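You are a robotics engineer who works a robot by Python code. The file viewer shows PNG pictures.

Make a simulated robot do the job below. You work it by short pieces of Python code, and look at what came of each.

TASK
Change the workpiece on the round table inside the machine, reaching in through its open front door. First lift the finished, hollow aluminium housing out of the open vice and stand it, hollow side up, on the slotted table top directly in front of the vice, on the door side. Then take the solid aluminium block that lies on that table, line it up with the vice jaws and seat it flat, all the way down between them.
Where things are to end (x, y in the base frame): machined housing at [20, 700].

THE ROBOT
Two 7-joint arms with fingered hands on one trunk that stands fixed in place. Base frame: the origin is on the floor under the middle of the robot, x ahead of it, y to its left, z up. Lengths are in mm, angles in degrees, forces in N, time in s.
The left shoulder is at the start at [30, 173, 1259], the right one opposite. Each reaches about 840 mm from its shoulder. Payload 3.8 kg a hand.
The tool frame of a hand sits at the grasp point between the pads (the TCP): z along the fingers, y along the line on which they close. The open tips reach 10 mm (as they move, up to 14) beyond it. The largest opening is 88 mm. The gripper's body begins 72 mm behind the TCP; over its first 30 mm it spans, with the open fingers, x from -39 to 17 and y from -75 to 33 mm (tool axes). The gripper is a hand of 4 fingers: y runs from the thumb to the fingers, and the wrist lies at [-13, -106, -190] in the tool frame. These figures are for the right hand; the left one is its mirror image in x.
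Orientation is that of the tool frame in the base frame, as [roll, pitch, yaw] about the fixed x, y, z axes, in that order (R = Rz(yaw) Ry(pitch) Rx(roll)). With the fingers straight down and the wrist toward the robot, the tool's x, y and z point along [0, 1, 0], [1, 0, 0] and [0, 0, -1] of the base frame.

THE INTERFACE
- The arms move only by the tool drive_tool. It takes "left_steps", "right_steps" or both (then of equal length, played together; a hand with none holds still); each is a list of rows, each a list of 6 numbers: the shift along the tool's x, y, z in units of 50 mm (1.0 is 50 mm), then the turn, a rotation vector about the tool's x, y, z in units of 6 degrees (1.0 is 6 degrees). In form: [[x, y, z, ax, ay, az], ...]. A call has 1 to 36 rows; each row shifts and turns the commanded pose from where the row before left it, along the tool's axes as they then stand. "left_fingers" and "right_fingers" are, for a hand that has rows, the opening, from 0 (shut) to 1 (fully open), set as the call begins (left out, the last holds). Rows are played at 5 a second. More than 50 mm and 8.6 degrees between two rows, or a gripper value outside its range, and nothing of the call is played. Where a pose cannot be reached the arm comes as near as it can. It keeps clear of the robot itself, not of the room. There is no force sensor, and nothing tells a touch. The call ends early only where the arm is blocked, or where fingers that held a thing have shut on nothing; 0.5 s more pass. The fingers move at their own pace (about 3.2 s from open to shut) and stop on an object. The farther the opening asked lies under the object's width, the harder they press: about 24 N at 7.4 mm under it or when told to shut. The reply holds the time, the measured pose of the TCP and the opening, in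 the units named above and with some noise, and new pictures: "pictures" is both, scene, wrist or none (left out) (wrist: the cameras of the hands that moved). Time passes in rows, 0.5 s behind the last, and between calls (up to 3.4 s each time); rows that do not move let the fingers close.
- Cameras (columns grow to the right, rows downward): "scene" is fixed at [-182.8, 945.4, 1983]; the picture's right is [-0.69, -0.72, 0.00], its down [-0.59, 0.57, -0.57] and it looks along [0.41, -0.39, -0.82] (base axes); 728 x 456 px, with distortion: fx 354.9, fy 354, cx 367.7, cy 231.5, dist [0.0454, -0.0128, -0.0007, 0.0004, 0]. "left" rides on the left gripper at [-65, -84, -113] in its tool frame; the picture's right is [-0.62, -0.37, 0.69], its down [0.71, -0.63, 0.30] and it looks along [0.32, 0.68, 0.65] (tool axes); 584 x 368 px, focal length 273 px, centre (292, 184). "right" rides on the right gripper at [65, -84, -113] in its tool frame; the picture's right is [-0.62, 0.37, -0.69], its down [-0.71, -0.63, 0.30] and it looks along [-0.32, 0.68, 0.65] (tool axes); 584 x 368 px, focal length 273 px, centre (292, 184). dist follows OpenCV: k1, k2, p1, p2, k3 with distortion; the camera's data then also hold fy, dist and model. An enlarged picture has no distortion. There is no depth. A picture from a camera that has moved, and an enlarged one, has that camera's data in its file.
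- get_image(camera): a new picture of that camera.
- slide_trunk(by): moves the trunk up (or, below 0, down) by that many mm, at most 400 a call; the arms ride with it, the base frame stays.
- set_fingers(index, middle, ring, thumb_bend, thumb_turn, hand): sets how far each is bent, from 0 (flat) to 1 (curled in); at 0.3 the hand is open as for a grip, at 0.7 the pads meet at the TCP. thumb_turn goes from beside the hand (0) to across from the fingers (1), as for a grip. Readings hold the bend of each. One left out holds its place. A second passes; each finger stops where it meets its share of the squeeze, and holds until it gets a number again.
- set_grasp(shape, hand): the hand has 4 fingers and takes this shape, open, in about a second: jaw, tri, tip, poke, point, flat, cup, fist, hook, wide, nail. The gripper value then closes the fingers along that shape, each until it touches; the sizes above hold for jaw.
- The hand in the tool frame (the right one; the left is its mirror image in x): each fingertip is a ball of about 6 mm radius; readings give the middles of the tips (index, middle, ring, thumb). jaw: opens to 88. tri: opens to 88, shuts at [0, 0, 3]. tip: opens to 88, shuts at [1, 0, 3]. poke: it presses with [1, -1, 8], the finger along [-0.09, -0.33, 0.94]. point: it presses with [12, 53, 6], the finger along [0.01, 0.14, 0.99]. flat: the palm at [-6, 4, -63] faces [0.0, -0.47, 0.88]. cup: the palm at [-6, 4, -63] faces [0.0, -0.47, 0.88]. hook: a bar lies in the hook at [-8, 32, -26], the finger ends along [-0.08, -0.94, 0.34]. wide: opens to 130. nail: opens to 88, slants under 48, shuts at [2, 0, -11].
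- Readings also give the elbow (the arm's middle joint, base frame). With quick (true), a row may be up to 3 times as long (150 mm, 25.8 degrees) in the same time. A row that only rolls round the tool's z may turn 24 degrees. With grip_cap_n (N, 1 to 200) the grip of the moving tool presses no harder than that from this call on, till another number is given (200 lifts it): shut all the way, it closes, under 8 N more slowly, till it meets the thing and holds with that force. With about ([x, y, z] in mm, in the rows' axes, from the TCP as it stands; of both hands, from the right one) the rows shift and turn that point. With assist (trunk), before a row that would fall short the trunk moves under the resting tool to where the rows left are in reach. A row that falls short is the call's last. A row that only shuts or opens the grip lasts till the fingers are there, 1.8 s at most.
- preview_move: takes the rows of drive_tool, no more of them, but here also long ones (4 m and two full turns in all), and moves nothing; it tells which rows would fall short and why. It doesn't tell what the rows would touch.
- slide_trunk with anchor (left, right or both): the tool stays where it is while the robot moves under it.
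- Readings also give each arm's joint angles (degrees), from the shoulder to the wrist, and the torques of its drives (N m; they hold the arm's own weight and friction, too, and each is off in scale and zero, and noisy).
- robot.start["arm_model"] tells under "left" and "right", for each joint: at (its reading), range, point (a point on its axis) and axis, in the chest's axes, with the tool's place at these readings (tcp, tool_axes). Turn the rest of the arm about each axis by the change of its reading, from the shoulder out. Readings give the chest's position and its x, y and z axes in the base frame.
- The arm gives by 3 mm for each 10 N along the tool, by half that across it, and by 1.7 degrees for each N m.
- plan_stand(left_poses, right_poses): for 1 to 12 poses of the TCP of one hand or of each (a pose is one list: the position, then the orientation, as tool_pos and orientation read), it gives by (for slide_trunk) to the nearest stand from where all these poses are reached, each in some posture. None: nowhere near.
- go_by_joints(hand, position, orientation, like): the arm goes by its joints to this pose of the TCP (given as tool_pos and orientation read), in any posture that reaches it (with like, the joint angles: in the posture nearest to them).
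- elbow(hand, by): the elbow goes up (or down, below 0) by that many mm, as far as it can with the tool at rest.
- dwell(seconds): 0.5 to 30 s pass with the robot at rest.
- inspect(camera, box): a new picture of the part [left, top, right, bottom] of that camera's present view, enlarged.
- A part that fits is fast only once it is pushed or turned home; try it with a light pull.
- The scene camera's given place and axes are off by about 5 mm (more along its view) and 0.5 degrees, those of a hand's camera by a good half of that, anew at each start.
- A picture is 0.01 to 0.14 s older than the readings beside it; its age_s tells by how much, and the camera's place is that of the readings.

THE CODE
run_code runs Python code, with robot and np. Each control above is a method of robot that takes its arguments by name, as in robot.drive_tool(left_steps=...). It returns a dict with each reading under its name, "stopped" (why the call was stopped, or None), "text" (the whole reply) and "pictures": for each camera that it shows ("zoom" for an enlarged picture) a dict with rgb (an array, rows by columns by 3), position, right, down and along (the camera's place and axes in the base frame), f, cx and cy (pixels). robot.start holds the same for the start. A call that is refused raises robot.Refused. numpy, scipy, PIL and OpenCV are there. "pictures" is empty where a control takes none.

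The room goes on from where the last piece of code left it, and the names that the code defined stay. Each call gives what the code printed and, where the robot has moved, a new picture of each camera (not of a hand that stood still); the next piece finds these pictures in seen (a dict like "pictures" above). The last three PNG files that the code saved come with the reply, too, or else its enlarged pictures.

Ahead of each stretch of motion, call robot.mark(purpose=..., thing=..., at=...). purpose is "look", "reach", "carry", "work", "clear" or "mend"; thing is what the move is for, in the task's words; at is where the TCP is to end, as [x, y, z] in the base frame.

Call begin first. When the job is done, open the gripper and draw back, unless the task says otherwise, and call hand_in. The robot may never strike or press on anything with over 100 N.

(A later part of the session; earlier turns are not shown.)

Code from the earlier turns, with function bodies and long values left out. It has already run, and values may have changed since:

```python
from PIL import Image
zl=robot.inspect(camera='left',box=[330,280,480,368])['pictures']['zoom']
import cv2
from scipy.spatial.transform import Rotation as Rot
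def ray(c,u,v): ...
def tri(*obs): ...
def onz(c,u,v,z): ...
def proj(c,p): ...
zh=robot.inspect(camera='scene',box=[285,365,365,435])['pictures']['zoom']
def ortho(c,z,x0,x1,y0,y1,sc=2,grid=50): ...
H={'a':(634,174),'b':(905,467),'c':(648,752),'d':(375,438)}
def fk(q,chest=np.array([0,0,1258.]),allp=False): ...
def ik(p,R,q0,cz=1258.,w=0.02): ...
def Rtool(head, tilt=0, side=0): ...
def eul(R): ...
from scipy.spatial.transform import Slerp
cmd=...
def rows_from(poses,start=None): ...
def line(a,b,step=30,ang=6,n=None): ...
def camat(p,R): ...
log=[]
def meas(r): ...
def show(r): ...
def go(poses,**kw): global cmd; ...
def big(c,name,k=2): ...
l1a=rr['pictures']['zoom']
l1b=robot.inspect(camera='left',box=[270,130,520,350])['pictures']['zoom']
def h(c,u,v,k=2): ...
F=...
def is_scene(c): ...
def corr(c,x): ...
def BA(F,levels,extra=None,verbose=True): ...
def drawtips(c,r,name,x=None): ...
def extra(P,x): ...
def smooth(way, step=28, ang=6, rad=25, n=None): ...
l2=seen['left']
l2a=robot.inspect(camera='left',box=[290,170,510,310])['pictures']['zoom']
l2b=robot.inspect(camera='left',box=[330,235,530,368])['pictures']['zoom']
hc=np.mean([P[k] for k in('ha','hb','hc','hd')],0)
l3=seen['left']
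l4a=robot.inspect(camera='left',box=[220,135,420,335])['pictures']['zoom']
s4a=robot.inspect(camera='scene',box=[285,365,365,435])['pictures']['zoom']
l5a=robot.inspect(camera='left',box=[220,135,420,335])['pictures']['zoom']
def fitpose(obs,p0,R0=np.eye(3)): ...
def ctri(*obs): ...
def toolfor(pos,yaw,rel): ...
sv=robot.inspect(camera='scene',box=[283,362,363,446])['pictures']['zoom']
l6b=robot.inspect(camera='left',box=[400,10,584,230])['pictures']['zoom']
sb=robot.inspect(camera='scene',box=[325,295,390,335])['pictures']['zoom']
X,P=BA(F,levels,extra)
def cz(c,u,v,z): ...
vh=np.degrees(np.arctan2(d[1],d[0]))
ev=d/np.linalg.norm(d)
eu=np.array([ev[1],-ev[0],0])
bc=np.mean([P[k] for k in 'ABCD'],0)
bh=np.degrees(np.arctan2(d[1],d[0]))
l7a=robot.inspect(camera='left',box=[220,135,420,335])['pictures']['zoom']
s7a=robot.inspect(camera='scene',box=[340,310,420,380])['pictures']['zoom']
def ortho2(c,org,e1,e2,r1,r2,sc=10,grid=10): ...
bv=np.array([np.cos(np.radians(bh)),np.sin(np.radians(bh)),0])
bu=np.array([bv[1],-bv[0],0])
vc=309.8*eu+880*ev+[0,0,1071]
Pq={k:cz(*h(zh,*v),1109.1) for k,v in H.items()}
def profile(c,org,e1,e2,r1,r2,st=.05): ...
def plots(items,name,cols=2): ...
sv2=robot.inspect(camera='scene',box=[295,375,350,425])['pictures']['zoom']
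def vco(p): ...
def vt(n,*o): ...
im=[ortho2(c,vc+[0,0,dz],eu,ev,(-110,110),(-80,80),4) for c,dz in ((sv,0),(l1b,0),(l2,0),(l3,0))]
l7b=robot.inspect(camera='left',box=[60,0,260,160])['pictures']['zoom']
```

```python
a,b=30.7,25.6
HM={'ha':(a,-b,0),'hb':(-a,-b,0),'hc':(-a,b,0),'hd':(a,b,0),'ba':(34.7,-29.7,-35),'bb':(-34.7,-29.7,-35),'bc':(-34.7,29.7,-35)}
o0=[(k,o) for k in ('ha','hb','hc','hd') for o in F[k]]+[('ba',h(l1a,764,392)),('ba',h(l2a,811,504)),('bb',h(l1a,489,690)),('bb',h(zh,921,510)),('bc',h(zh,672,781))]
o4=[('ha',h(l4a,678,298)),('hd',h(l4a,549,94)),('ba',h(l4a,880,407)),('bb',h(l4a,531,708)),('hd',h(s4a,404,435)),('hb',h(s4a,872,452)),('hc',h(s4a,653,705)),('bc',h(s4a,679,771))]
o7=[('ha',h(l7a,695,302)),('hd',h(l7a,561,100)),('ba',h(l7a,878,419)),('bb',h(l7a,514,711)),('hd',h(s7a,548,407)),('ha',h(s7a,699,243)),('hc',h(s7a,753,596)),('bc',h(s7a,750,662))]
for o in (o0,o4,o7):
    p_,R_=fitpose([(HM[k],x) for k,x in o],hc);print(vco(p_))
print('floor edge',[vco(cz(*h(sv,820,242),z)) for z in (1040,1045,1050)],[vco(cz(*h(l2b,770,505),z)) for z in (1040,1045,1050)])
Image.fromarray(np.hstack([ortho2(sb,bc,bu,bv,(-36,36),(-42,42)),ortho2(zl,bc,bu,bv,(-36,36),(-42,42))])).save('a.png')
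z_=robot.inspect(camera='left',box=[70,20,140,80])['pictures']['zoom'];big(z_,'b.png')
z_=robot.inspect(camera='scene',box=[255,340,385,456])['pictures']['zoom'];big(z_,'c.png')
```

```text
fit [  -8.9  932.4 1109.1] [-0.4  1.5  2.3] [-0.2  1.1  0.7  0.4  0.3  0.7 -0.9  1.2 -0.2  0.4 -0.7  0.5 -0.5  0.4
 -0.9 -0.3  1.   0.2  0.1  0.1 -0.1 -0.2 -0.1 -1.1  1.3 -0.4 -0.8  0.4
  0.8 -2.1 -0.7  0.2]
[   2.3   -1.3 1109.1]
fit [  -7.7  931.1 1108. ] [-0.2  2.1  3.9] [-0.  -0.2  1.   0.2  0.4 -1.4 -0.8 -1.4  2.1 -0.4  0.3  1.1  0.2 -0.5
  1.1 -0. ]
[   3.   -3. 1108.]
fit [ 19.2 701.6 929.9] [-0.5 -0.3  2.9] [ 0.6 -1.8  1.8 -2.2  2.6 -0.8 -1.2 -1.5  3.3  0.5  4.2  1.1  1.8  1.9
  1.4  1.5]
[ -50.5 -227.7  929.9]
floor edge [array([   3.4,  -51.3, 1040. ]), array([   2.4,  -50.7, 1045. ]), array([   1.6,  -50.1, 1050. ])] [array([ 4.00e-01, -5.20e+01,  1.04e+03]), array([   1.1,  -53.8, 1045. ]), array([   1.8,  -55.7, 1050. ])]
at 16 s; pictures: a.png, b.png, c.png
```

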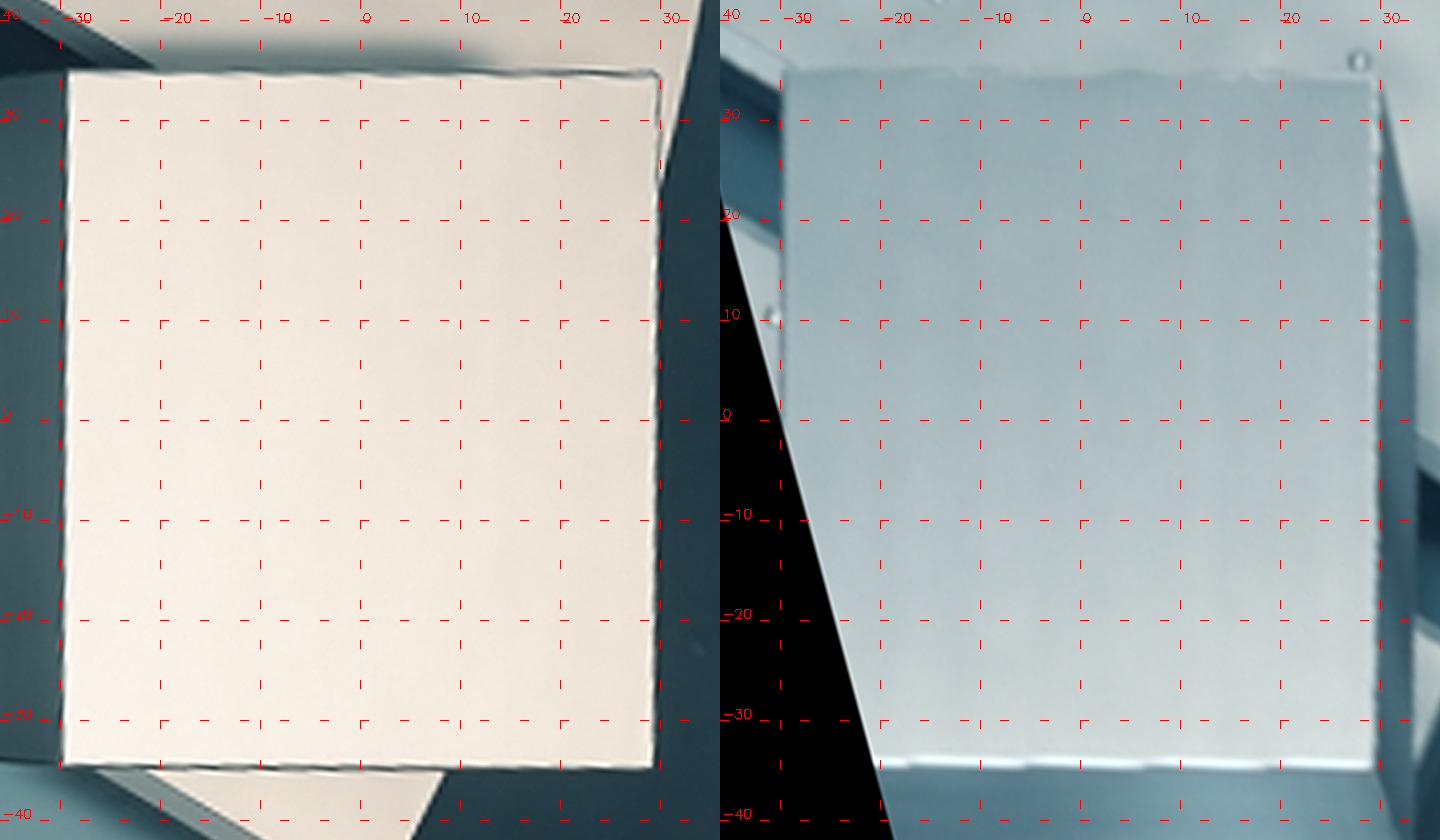

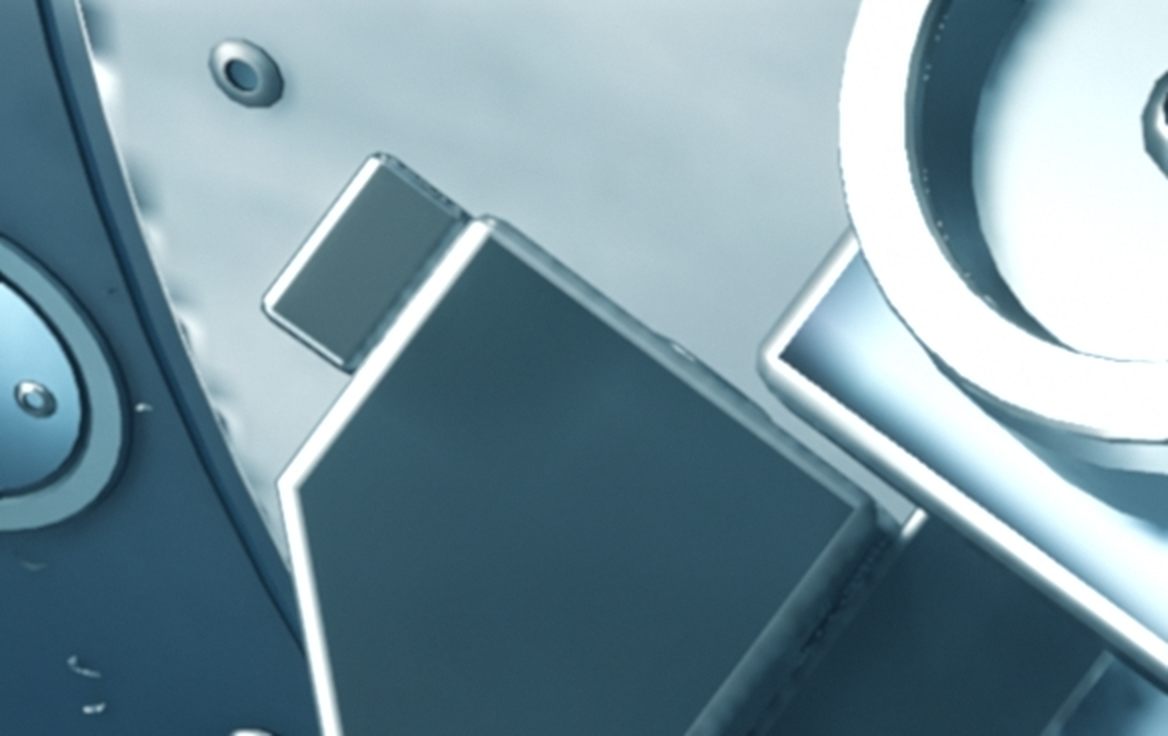

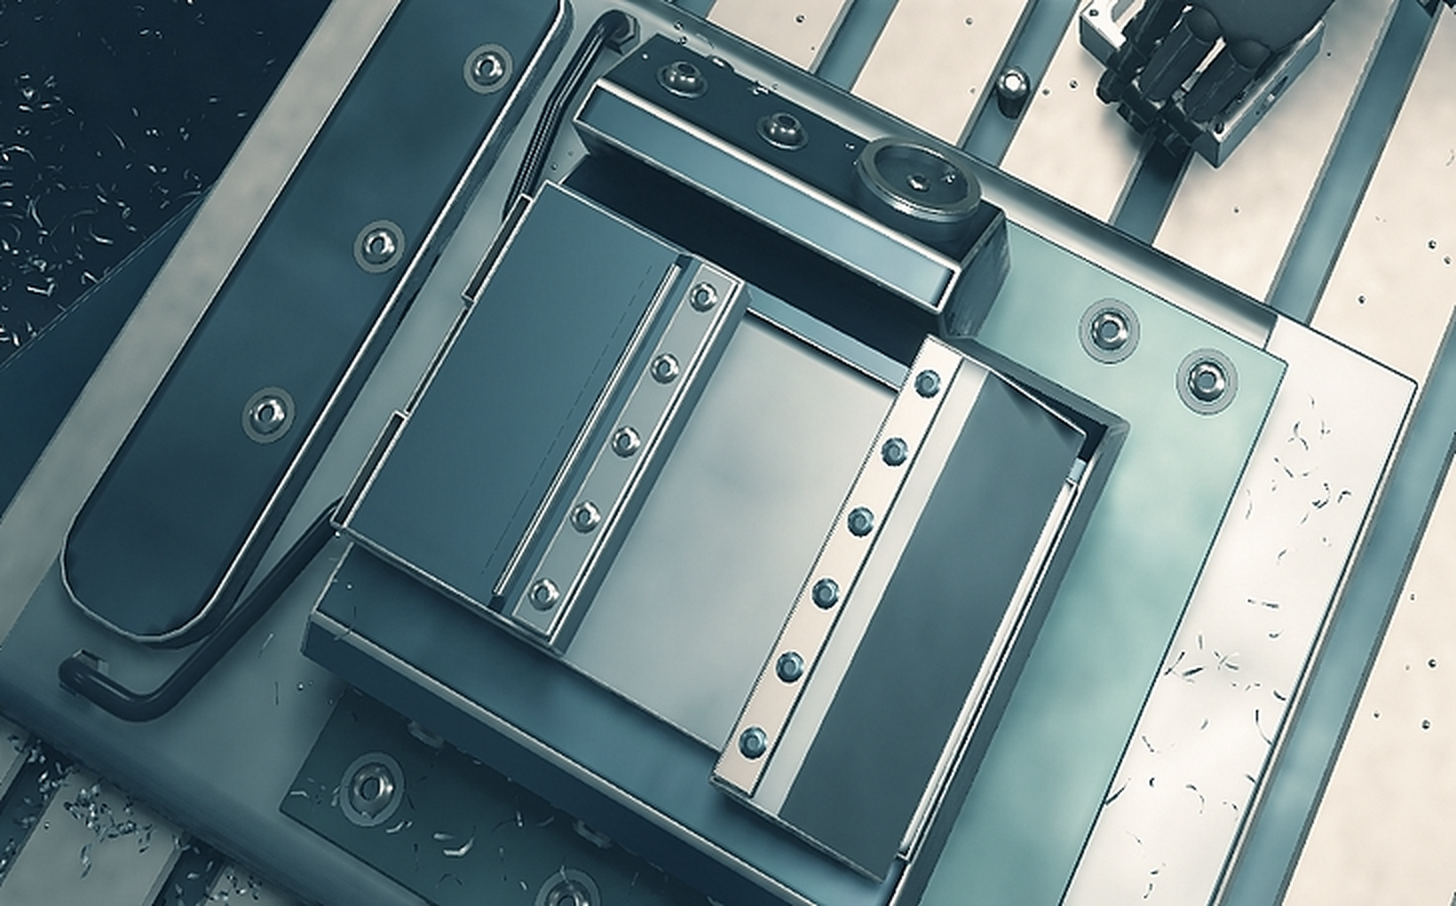

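```python
p,R=meas(log[-1]);relR=R.T@R_
print(eul(relR.T))
Rb=Rot.from_euler('xyz',[168.2,6.0,bh+90-1.5],degrees=True).as_matrix()
bg=np.r_[bc[:2],916.8]+3.5*bu
preb=(bg+[0,0,42],Rb)
sl=Slerp([0,1],Rot.from_matrix([cmd[1],Rb]))
up=(cmd[0]+[0,0,52],cmd[1])
path=smooth([cmd,up,(bg+[-8,0,56],sl(.95).as_matrix()),preb],step=22,ang=7,rad=16)
print(np.array([p for p,_ in path]).round())
print(robot.preview_move(left_steps=rows_from(path+[(bg,Rb)]))['text'])
robot.mark(purpose='clear',thing='machined housing',at=up[0].round().tolist())
r=go([tuple(cmd)],left_fingers=1.0)
robot.mark(purpose='reach',thing='solid aluminium block',at=bg.round().tolist())
if r['left_opening']>78: r=go(path)
l8=robot.get_image(camera='left')['pictures']['left']
l8a=robot.inspect(camera='left',box=[280,170,470,335])['pictures']['zoom'];big(l8a,'a.png')
s8a=robot.inspect(camera='scene',box=[325,290,415,370])['pictures']['zoom'];big(s8a,'b.png')
```

```text
[167.42988589   6.09295758 178.00716109]
[[ 27. 699. 928.]
 [ 27. 699. 946.]
 [ 29. 699. 965.]
 [ 41. 698. 971.]
 [ 58. 696. 971.]
 [ 75. 694. 972.]
 [ 92. 693. 972.]
 [109. 691. 972.]
 [125. 690. 970.]
 [133. 690. 963.]
 [136. 690. 959.]]
every row is in reach
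left fingertips at the last pose, as now bent (base frame): [[162.0, 717.0, 920.0], [149.0, 721.0, 919.0], [138.0, 730.0, 921.0], [114.0, 664.0, 906.0]]
cmd [ 26.8 698.8 918.7] [ 168.3    6.4 -178.8]
stopped None
clock 17.9
left_tool_pos [25.7, 700.2, 919.7]
left_orientation [168.1, 6.3, -178.9]
left_opening 80.9
left_bend [0.32, 0.3, 0.3, 0.36, 0.98]
left_fingertips [[-4.2, 45.9, 2.9], [9.9, 49.6, 3.1], [23.3, 49.9, 0.0], [-0.2, -50.3, 1.0]]
left_joint angles [69.3, 49.1, -32.8, 107.7, 161.3, 46.3, -139.0]
left_joint torques [-0.44, -13.09, -2.7, -1.79, 0.3, 0.41, 0.06]
left_elbow [104.7, 476.2, 1348.6]
chest position [-0.1, -0.3, 1258.2]
tips base [[28.3, 745.8, 926.7], [14.1, 749.2, 925.8], [0.5, 748.6, 927.4], [28.1, 651.2, 908.4]]
cmd [135.6 689.8 958.8] [168.2   6.  139.3]
stopped None
clock 20.6
left_tool_pos [133.9, 690.3, 958.6]
left_orientation [168.3, 5.6, 139.3]
left_opening 80.9
left_bend [0.31, 0.3, 0.3, 0.36, 0.97]
left_fingertips [[-4.8, 48.1, 2.1], [9.9, 49.6, 3.1], [23.3, 49.9, 0.0], [-0.2, -50.3, 1.0]]
left_joint angles [70.2, 43.2, -29.0, 101.2, 120.4, 51.9, -138.8]
left_joint torques [-1.25, -13.97, -1.85, -2.38, 0.44, 0.32, 0.08]
left_elbow [98.4, 468.5, 1378.8]
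chest position [-0.1, -0.3, 1257.7]
tips base [[167.9, 723.7, 966.7], [158.0, 734.5, 964.6], [147.4, 743.1, 966.4], [102.9, 652.3, 947.5]]
at 21 s; pictures: scene, left, a.png, b.png
```

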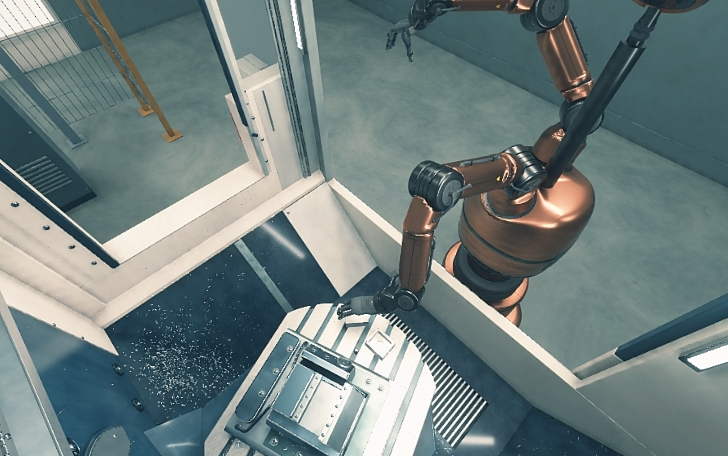

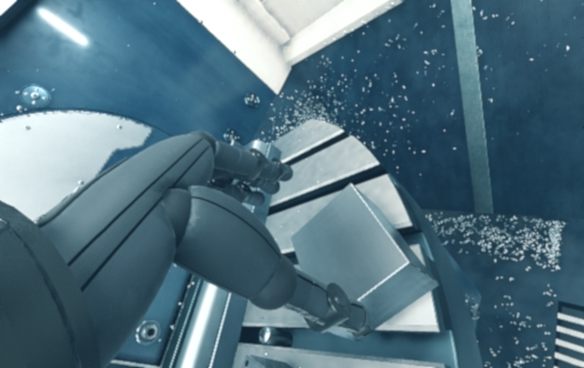

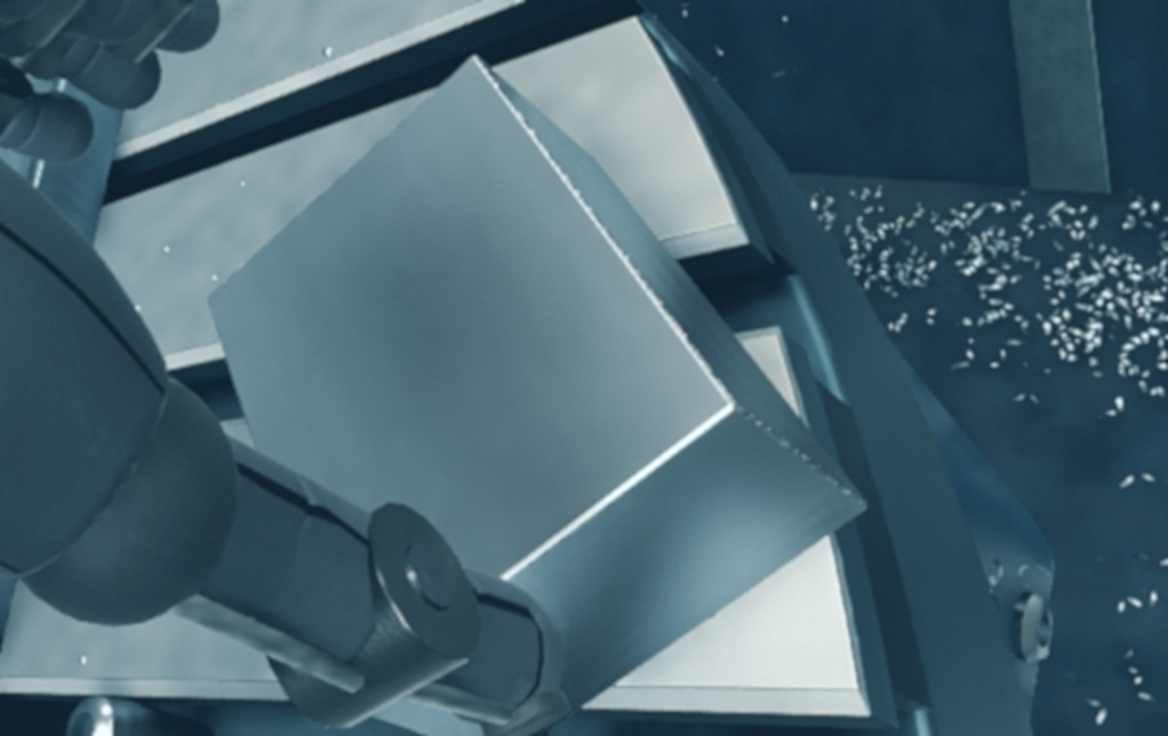

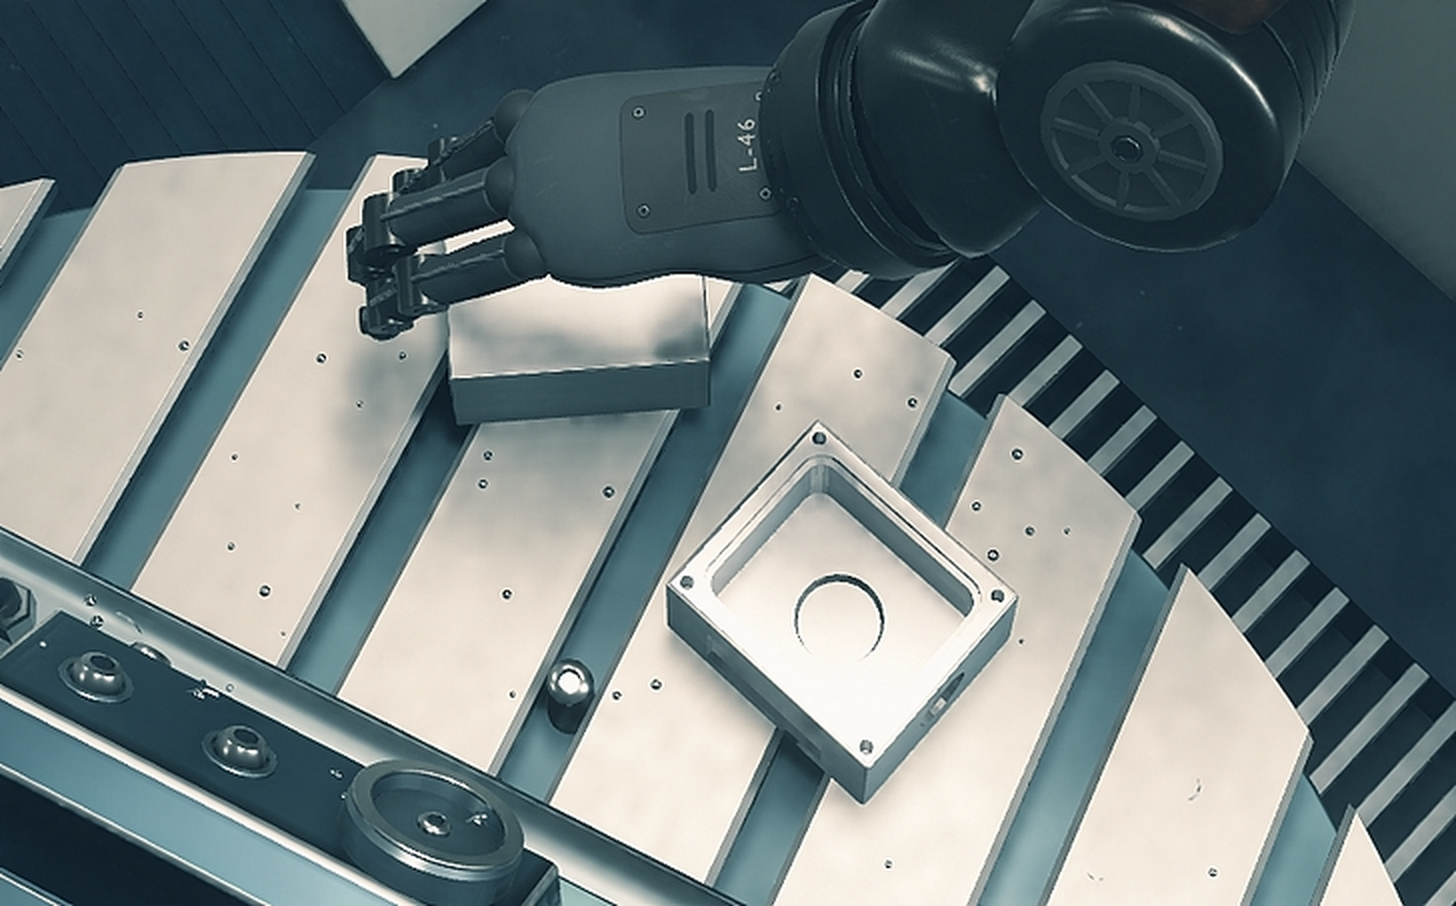

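```python
hh_=np.array([cz(*h(s8a,*uv),928.3) for uv in [(819,438),(998,596),(866,747),(686,582)]]);print(hh_.mean(0),[np.linalg.norm(hh_[i]-hh_[(i+1)%4]).round(2) for i in range(4)])
hh0=np.array([cz(*F[k][0],1109.1) for k in ('ha','hb','hc','hd')]);print([np.linalg.norm(hh0[i]-hh0[(i+1)%4]).round(2) for i in range(4)])
ob=[((1,1,0),h(l8a,476,56)),((1,-1,0),h(l8a,733,405)),((-1,1,0),h(l8a,208,299)),((1,-1,-1),h(l8a,867,508)),
    ((1,1,0),F['A'][0]),((1,-1,0),F['B'][0]),((-1,-1,0),F['C'][0]),((-1,1,0),F['D'][0]),((-1,-1,-1),F['Cb'][0])]
for i in range(3): print(ctri(ob[i][1],ob[[4,5,7][i]][1]))
print([((cz(*o,928.8)-bc)@np.array([bu,bv]).T).round(1) for m,o in ob[:3]])
Image.fromarray(np.hstack([ortho2(l8a,bc,bu,bv,(-38,38),(-44,44)),ortho2(s8a,np.r_[hh_.mean(0)],np.array([np.sin(.05),-np.cos(.05),0]),np.array([np.cos(.05),np.sin(.05),0]),(-38,38),(-44,44))])).save('a.png')
z_=robot.inspect(camera='left',box=[380,245,450,300])['pictures']['zoom'];big(z_,'b.png')
```

```text
[ 20.625 701.175 928.3  ] [np.float64(61.85), np.float64(51.81), np.float64(61.94), np.float64(51.7)]
[np.float64(61.26), np.float64(51.45), np.float64(61.47), np.float64(51.54)]
(array([177.8, 700.3, 929.7]), [0.5, 0.5])
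(array([133.5, 646.9, 930.4]), [0.6, 0.6])
(array([132.1, 737.6, 930. ]), [0.2, 0.2])
[array([29.8, 36.2]), array([ 29.1, -33.2]), array([-30.1,  36.4])]
at 23 s; pictures: a.png, b.png
```

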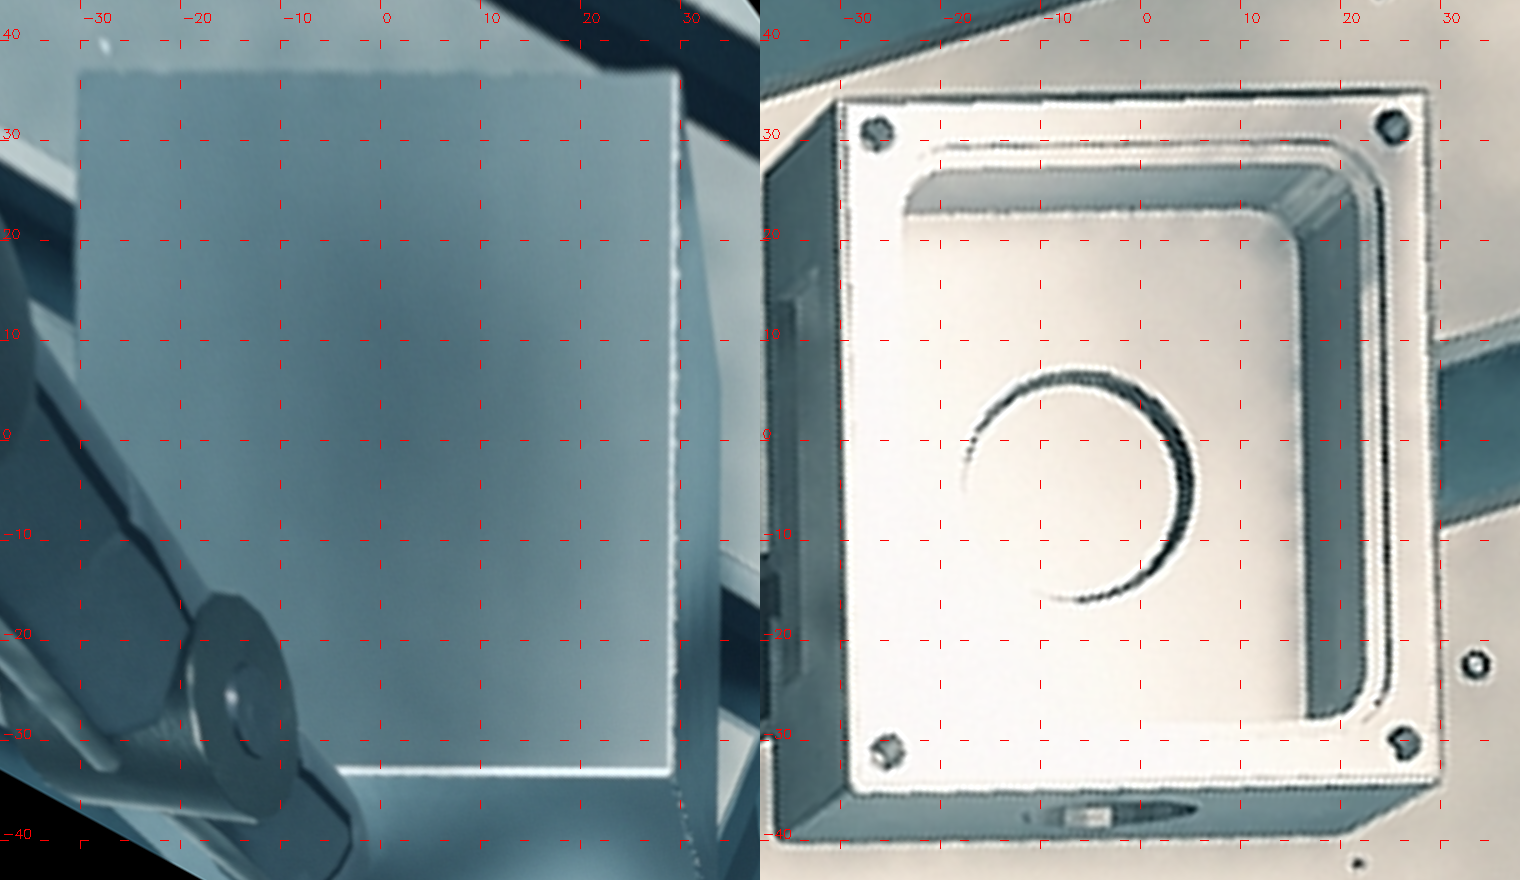

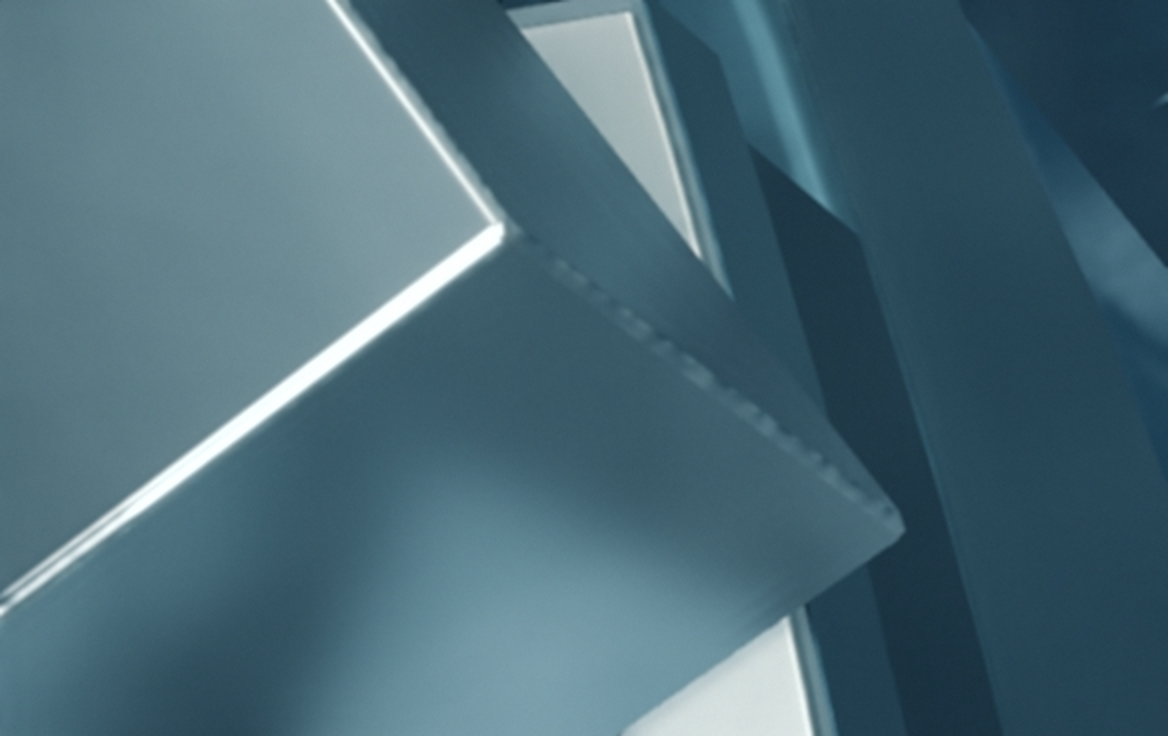

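```python
g=(bg+[0.9,0,1.0],Rb)
r=go(smooth([cmd,g],n=5))
p,R=meas(r);print('off',(p-bc)@bu,(p-bc)@bv)
if abs((p-bc)@bv)<3 and abs(p[2]-917.8)<2.2:
    r=go([g],left_fingers=0.0)
l9a=robot.inspect(camera='left',box=[220,135,420,335])['pictures']['zoom'];big(l9a,'a.png')
s9a=robot.inspect(camera='scene',box=[325,295,390,335])['pictures']['zoom'];big(s9a,'b.png')
```

```text
cmd [136.5 689.8 917.8] [168.2   6.  139.3]
stopped None
clock 26.2
left_tool_pos [136.0, 690.6, 917.6]
left_orientation [168.3, 5.6, 139.3]
left_opening 81.1
left_bend [0.31, 0.3, 0.3, 0.36, 0.97]
left_fingertips [[-4.8, 48.1, 2.1], [9.9, 49.6, 3.1], [23.3, 49.9, 0.0], [-0.2, -50.3, 1.0]]
left_joint angles [71.3, 49.9, -27.9, 97.3, 124.4, 53.2, -141.2]
left_joint torques [-0.46, -13.73, -1.89, -1.99, 0.37, 0.47, 0.01]
left_elbow [100.7, 476.4, 1343.5]
chest position [-0.2, -0.3, 1257.7]
tips base [[170.0, 724.0, 925.7], [160.1, 734.8, 923.6], [149.5, 743.4, 925.4], [105.0, 652.6, 906.5]]
off 3.2611584391461013 0.874820466595633
cmd [136.5 689.8 917.8] [168.2   6.  139.3]
stopped None
clock 27.9
left_tool_pos [135.4, 691.1, 918.5]
left_orientation [168.6, 5.6, 139.3]
left_opening 70.8
left_bend [0.38, 0.41, 0.41, 0.41, 0.98]
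left_fingertips [[-5.0, 40.2, 5.1], [10.4, 38.4, 4.1], [24.4, 37.1, -0.3], [-1.0, -40.4, 2.8]]
left_joint angles [71.3, 49.8, -28.0, 97.3, 124.0, 53.0, -140.9]
left_joint torques [-1.8, -14.2, -1.59, -2.91, 0.33, 0.5, 0.09]
left_elbow [100.7, 476.4, 1343.5]
chest position [-0.3, -0.4, 1257.7]
tips base [[165.3, 718.7, 921.9], [152.4, 727.2, 921.0], [140.1, 734.9, 923.7], [111.5, 660.2, 907.9]]
at 28 s; pictures: scene, left, a.png, b.png
```

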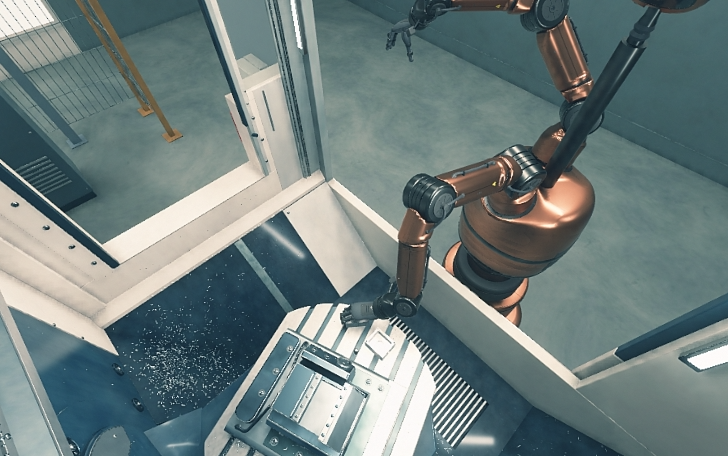

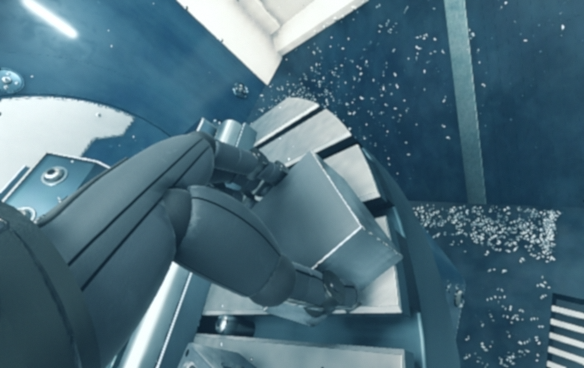

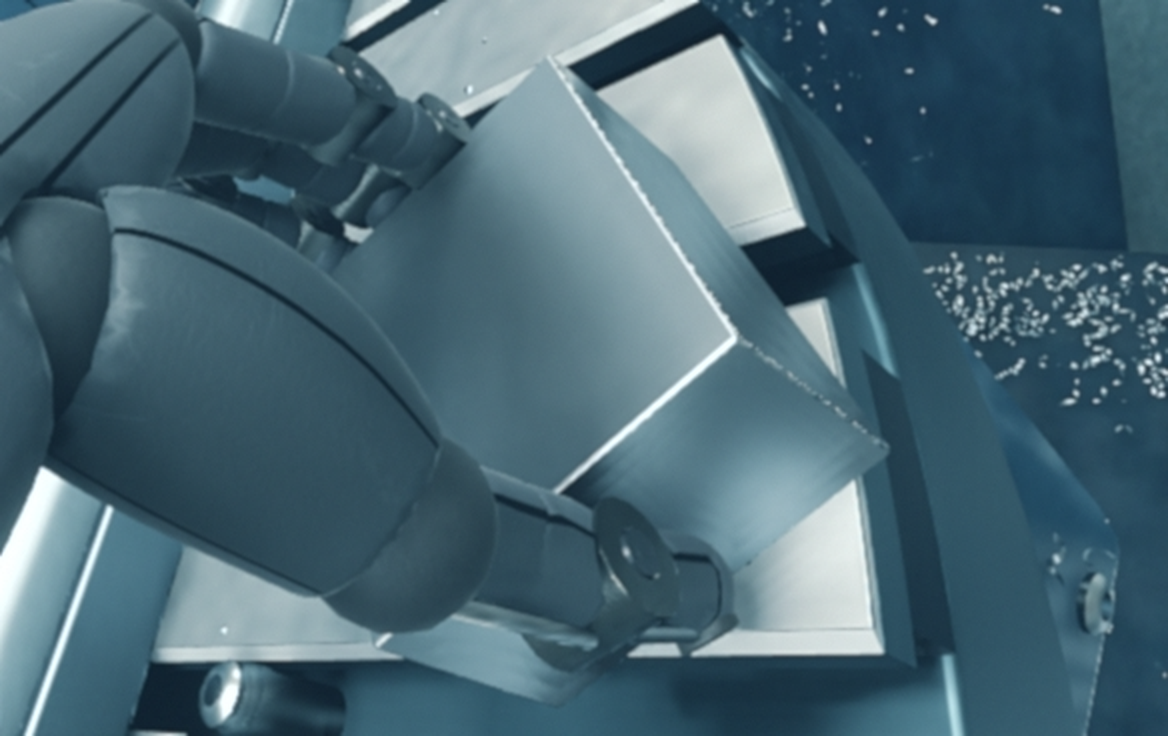

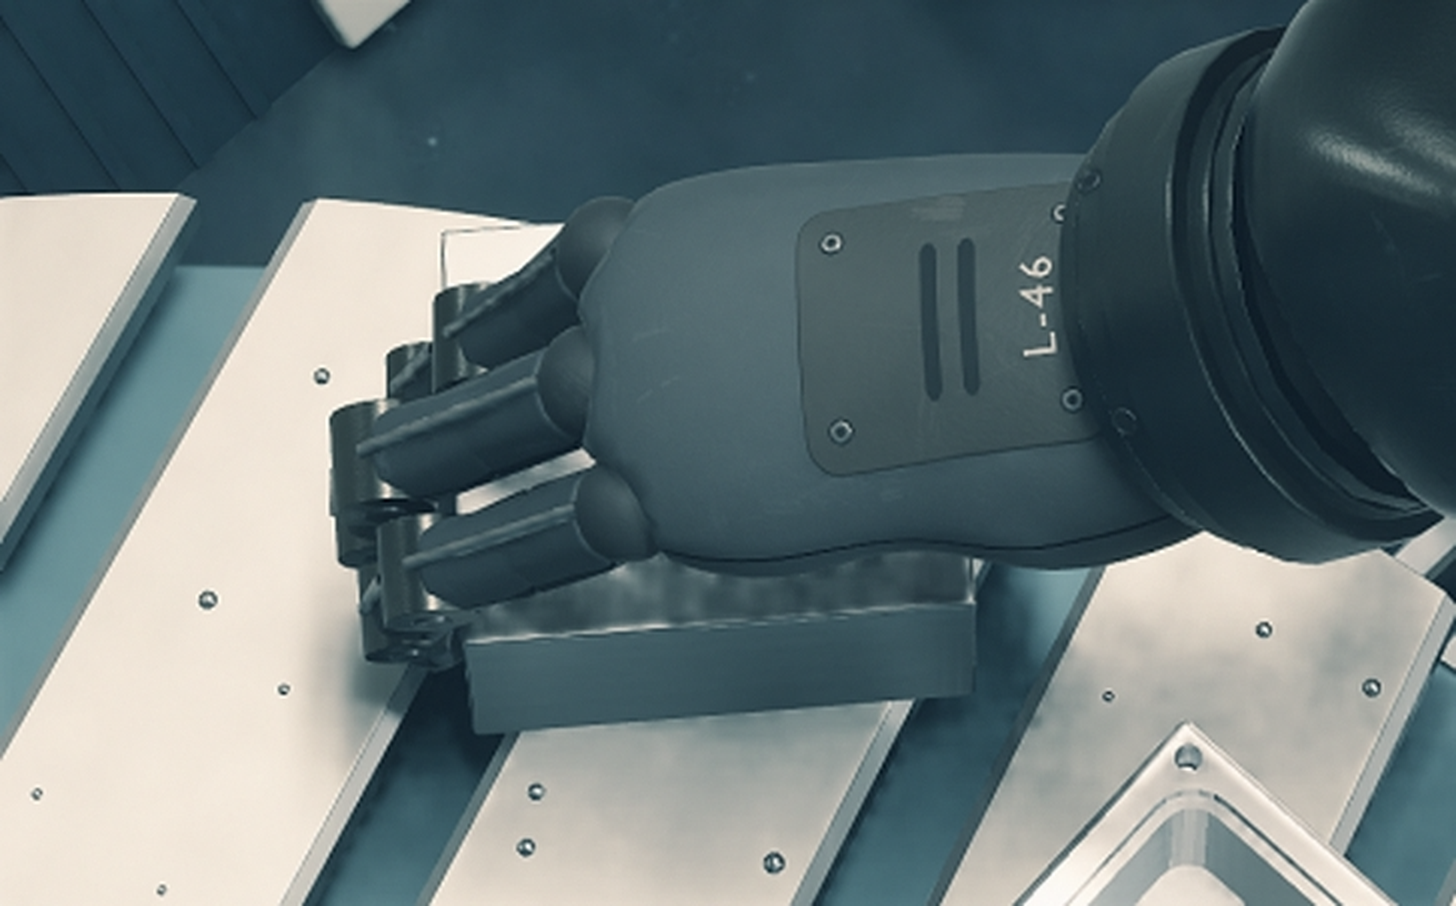

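```python
robot.mark(purpose='carry',thing='solid aluminium block',at=[-9,934,1070])
r=go(smooth([cmd,(cmd[0]+[-3,4,32],Rb)],n=4))
l10a=robot.inspect(camera='left',box=[220,135,420,335])['pictures']['zoom'];big(l10a,'a.png')
s10a=robot.inspect(camera='scene',box=[325,293,390,333])['pictures']['zoom'];big(s10a,'b.png')
```

```text
cmd [133.5 693.8 949.8] [168.2   6.  139.3]
stopped None
clock 29.1
left_tool_pos [134.2, 696.0, 948.3]
left_orientation [168.4, 5.7, 139.3]
left_opening 71.1
left_bend [0.37, 0.41, 0.42, 0.42, 0.98]
left_fingertips [[-5.5, 41.3, 4.8], [10.4, 38.4, 4.1], [22.7, 37.2, -0.4], [-1.8, -38.2, 2.1]]
left_joint angles [70.5, 45.3, -29.1, 98.9, 120.7, 52.1, -138.0]
left_joint torques [-0.47, -15.83, -2.08, -3.45, 0.55, 0.93, 0.12]
left_elbow [97.2, 471.5, 1367.0]
chest position [-0.1, 0.1, 1257.7]
tips base [[165.1, 724.1, 952.4], [151.1, 732.1, 951.0], [140.2, 738.8, 953.9], [112.2, 666.2, 938.8]]
at 29 s; pictures: scene, left, a.png, b.png
```

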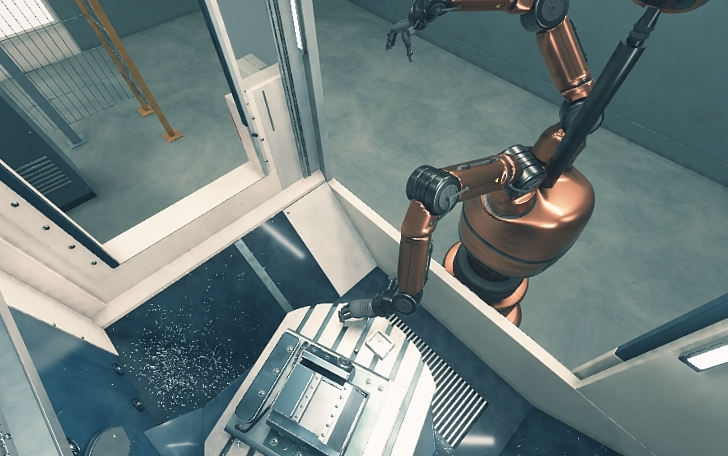

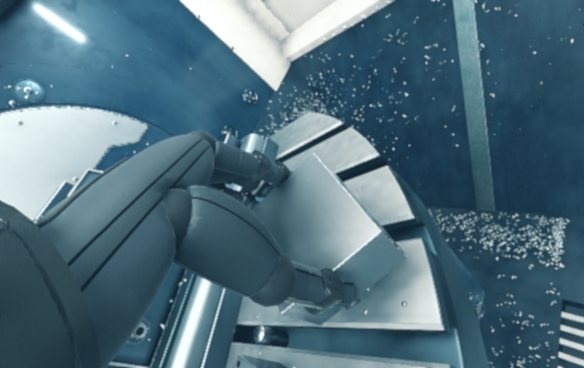

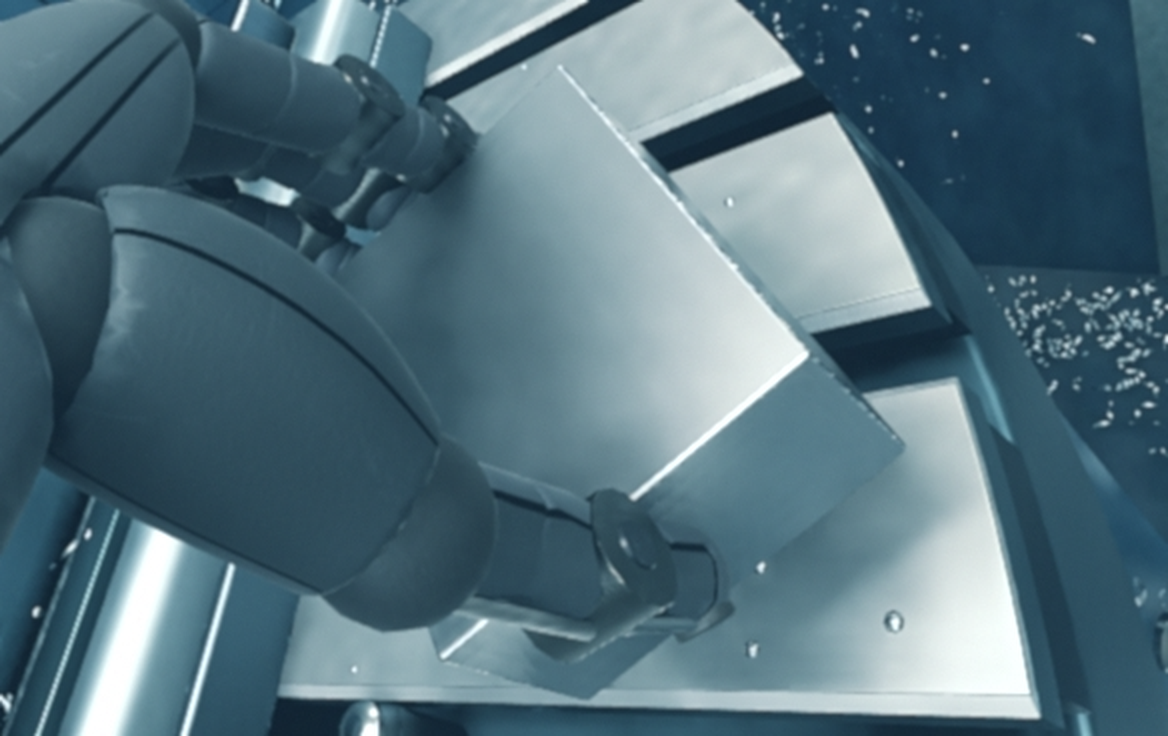

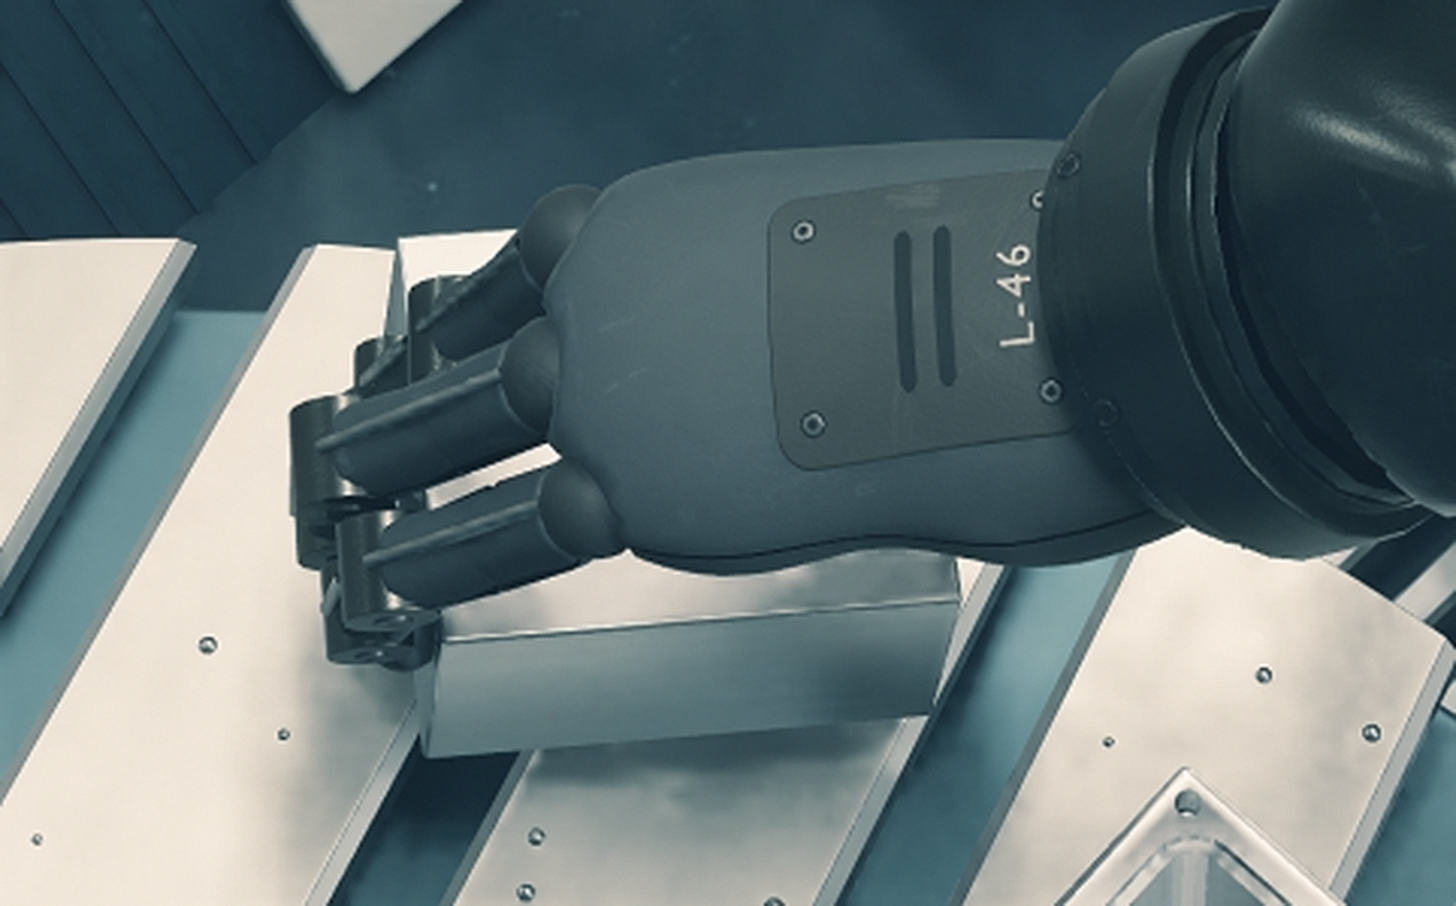

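```python
w_,l_,h_=29.75,34.75,17.75
BM={'A':(w_,l_,h_),'B':(w_,-l_,h_),'C':(-w_,-l_,h_),'D':(-w_,l_,h_),'Ab':(w_,l_,-h_),'Bb':(w_,-l_,-h_),'Cb':(-w_,-l_,-h_),'Db':(-w_,l_,-h_)}
Rz=lambda a:Rot.from_euler('z',a,degrees=True).as_matrix()
def fb(o,p0,R0): return fitpose([(BM[k],x) for k,x in o],p0,R0)
b9=fb([('A',h(l9a,552,57)),('B',h(l9a,737,338)),('C',h(l9a,377,644)),('Bb',h(l9a,889,450)),('Cb',h(l9a,557,706)),('A',h(s9a,443,233)),('C',h(s9a,975,602)),('Cb',h(s9a,973,692)),('Db',h(s9a,476,735))],bc,Rz(-39))
b10=fb([('A',h(l10a,559,66)),('B',h(l10a,809,352)),('C',h(l10a,440,658)),('Bb',h(l10a,905,447)),('Cb',h(l10a,591,699)),('A',h(s10a,398,238)),('C',h(s10a,959,601)),('Cb',h(s10a,933,714)),('Db',h(s10a,427,758)),('D',h(s10a,441,642))],bc,Rz(-39))
for bb,rr in ((b9,log[-2]),(b10,log[-1])):
    p,R=meas(rr);print('tips in block',((p+np.array(rr['left_fingertips'])@R.T-bb[0])@bb[1]).round(1),eul(bb[1].T@R))
rel=(R.T@(b10[0]-p),R.T@b10[1])
for z in (1110,1085,1062):
    t=toolfor([vc[0],vc[1],z],vh-90,rel);print(t[0],eul(t[1]),robot.preview_move(left_steps=rows_from([([100,730,1130],Rtool(70,5)),t]))['text'])
```

```text
fit [133.3 692.7 912. ] [ -0.3   0.2 -38.6] [-1.8  0.3  1.   0.4 -1.8  3.3  1.1  2.3  0.9  3.4 -4.3 -0.7 -3.1 -1.3
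 -1.3 -2.2 -1.5 -1.2]
fit [132.9 700.  938.6] [  7.2   4.1 -35.1] [-1.5 -0.2  0.8  1.4 -0.6  4.6  1.9  1.4 -1.   4.1 -4.  -0.9 -1.2 -2.7
 -2.6 -3.  -2.5 -0.6 -1.5  1.2]
tips in block [[  8.8  40.2  10.1]
 [ -6.6  38.8   9.2]
 [-21.   37.2  11.8]
 [  3.3 -39.   -4.3]] [168.27467816   5.76227815 177.85736078]
tips in block [[ 11.4  39.7   9.8]
 [ -4.4  38.    7.3]
 [-17.4  37.4   9.4]
 [  2.5 -39.3   5.3]] [175.27434192  10.44687843 175.6490158 ]
[  -8.66084144  932.56143203 1120.13732491] [ 175.27434192   10.44687843 -164.24425421] left hand would fall short: row 2 (row 2: the arm is stretched; short by 10.0 mm and 2.0 degrees; no clear posture reaches the last pose from here; it does with the tool turned by [28.0, 8.0, 5.0] degrees about the base axes; with assist the robot looks for a place from which the rows are in reach)
left fingertips at the last pose, as now bent (base frame): [[-16.0, 974.0, 1120.0], [-29.0, 967.0, 1118.0], [-42.0, 962.0, 1119.0], [3.0, 896.0, 1114.0]]
[  -8.66084144  932.56143203 1095.13732491] [ 175.27434192   10.44687843 -164.24425421] left hand would fall short: row 2 (row 2: the arm is stretched; short by 8.0 mm and 1.0 degrees; no clear posture reaches the last pose from here; it does with the tool turned by [28.0, 8.0, 5.0] degrees about the base axes; with assist the robot looks for a place from which the rows are in reach)
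left fingertips at the last pose, as now bent (base frame): [[-16.0, 974.0, 1095.0], [-29.0, 967.0, 1093.0], [-42.0, 962.0, 1094.0], [3.0, 896.0, 1089.0]]
[  -8.66084144  932.56143203 1072.13732491] [ 175.27434192   10.44687843 -164.24425421] left hand would fall short: row 2 (row 2: the arm is stretched; short by 9.0 mm and 1.0 degrees; no clear posture reaches the last pose from here; it does with the tool turned by [28.0, 8.0, 5.0] degrees about the base axes; with assist the robot looks for a place from which the rows are in reach)
left fingertips at the last pose, as now bent (base frame): [[-16.0, 974.0, 1072.0], [-29.0, 967.0, 1070.0], [-42.0, 962.0, 1071.0], [3.0, 896.0, 1066.0]]
at 29 s; pictures: scene
```

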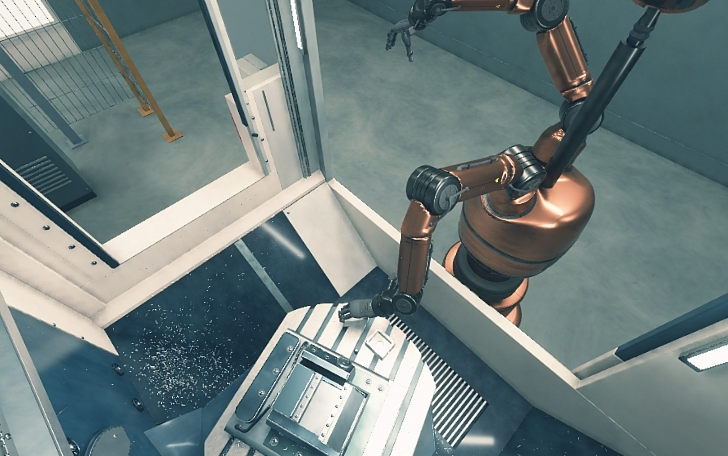

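```python
R2=Rz(8)@Rot.from_euler('xyz',[171,7,139.3],degrees=True).as_matrix()
r=go(smooth([cmd,([122,712,990],R2)],n=5))
l11a=robot.inspect(camera='left',box=[220,135,420,335])['pictures']['zoom'];big(l11a,'a.png')
```

```text
cmd [122. 712. 990.] [171.    7.  147.3]
stopped None
clock 30.6
left_tool_pos [122.5, 713.6, 988.9]
left_orientation [171.1, 6.9, 147.3]
left_opening 70.6
left_bend [0.37, 0.41, 0.42, 0.42, 0.99]
left_fingertips [[-5.1, 40.1, 4.6], [10.4, 38.4, 4.1], [22.9, 38.5, 0.1], [0.6, -38.7, 2.9]]
left_joint angles [68.9, 39.0, -30.5, 99.4, 117.0, 44.6, -127.4]
left_joint torques [-0.85, -14.98, -1.99, -3.79, 0.69, 0.79, 0.06]
left_elbow [93.3, 459.5, 1399.9]
chest position [-0.1, 0.0, 1257.7]
tips base [[148.4, 744.9, 991.2], [134.5, 751.8, 989.5], [123.3, 758.3, 992.0], [102.5, 681.6, 980.0]]
at 31 s; pictures: scene, left, a.png
```

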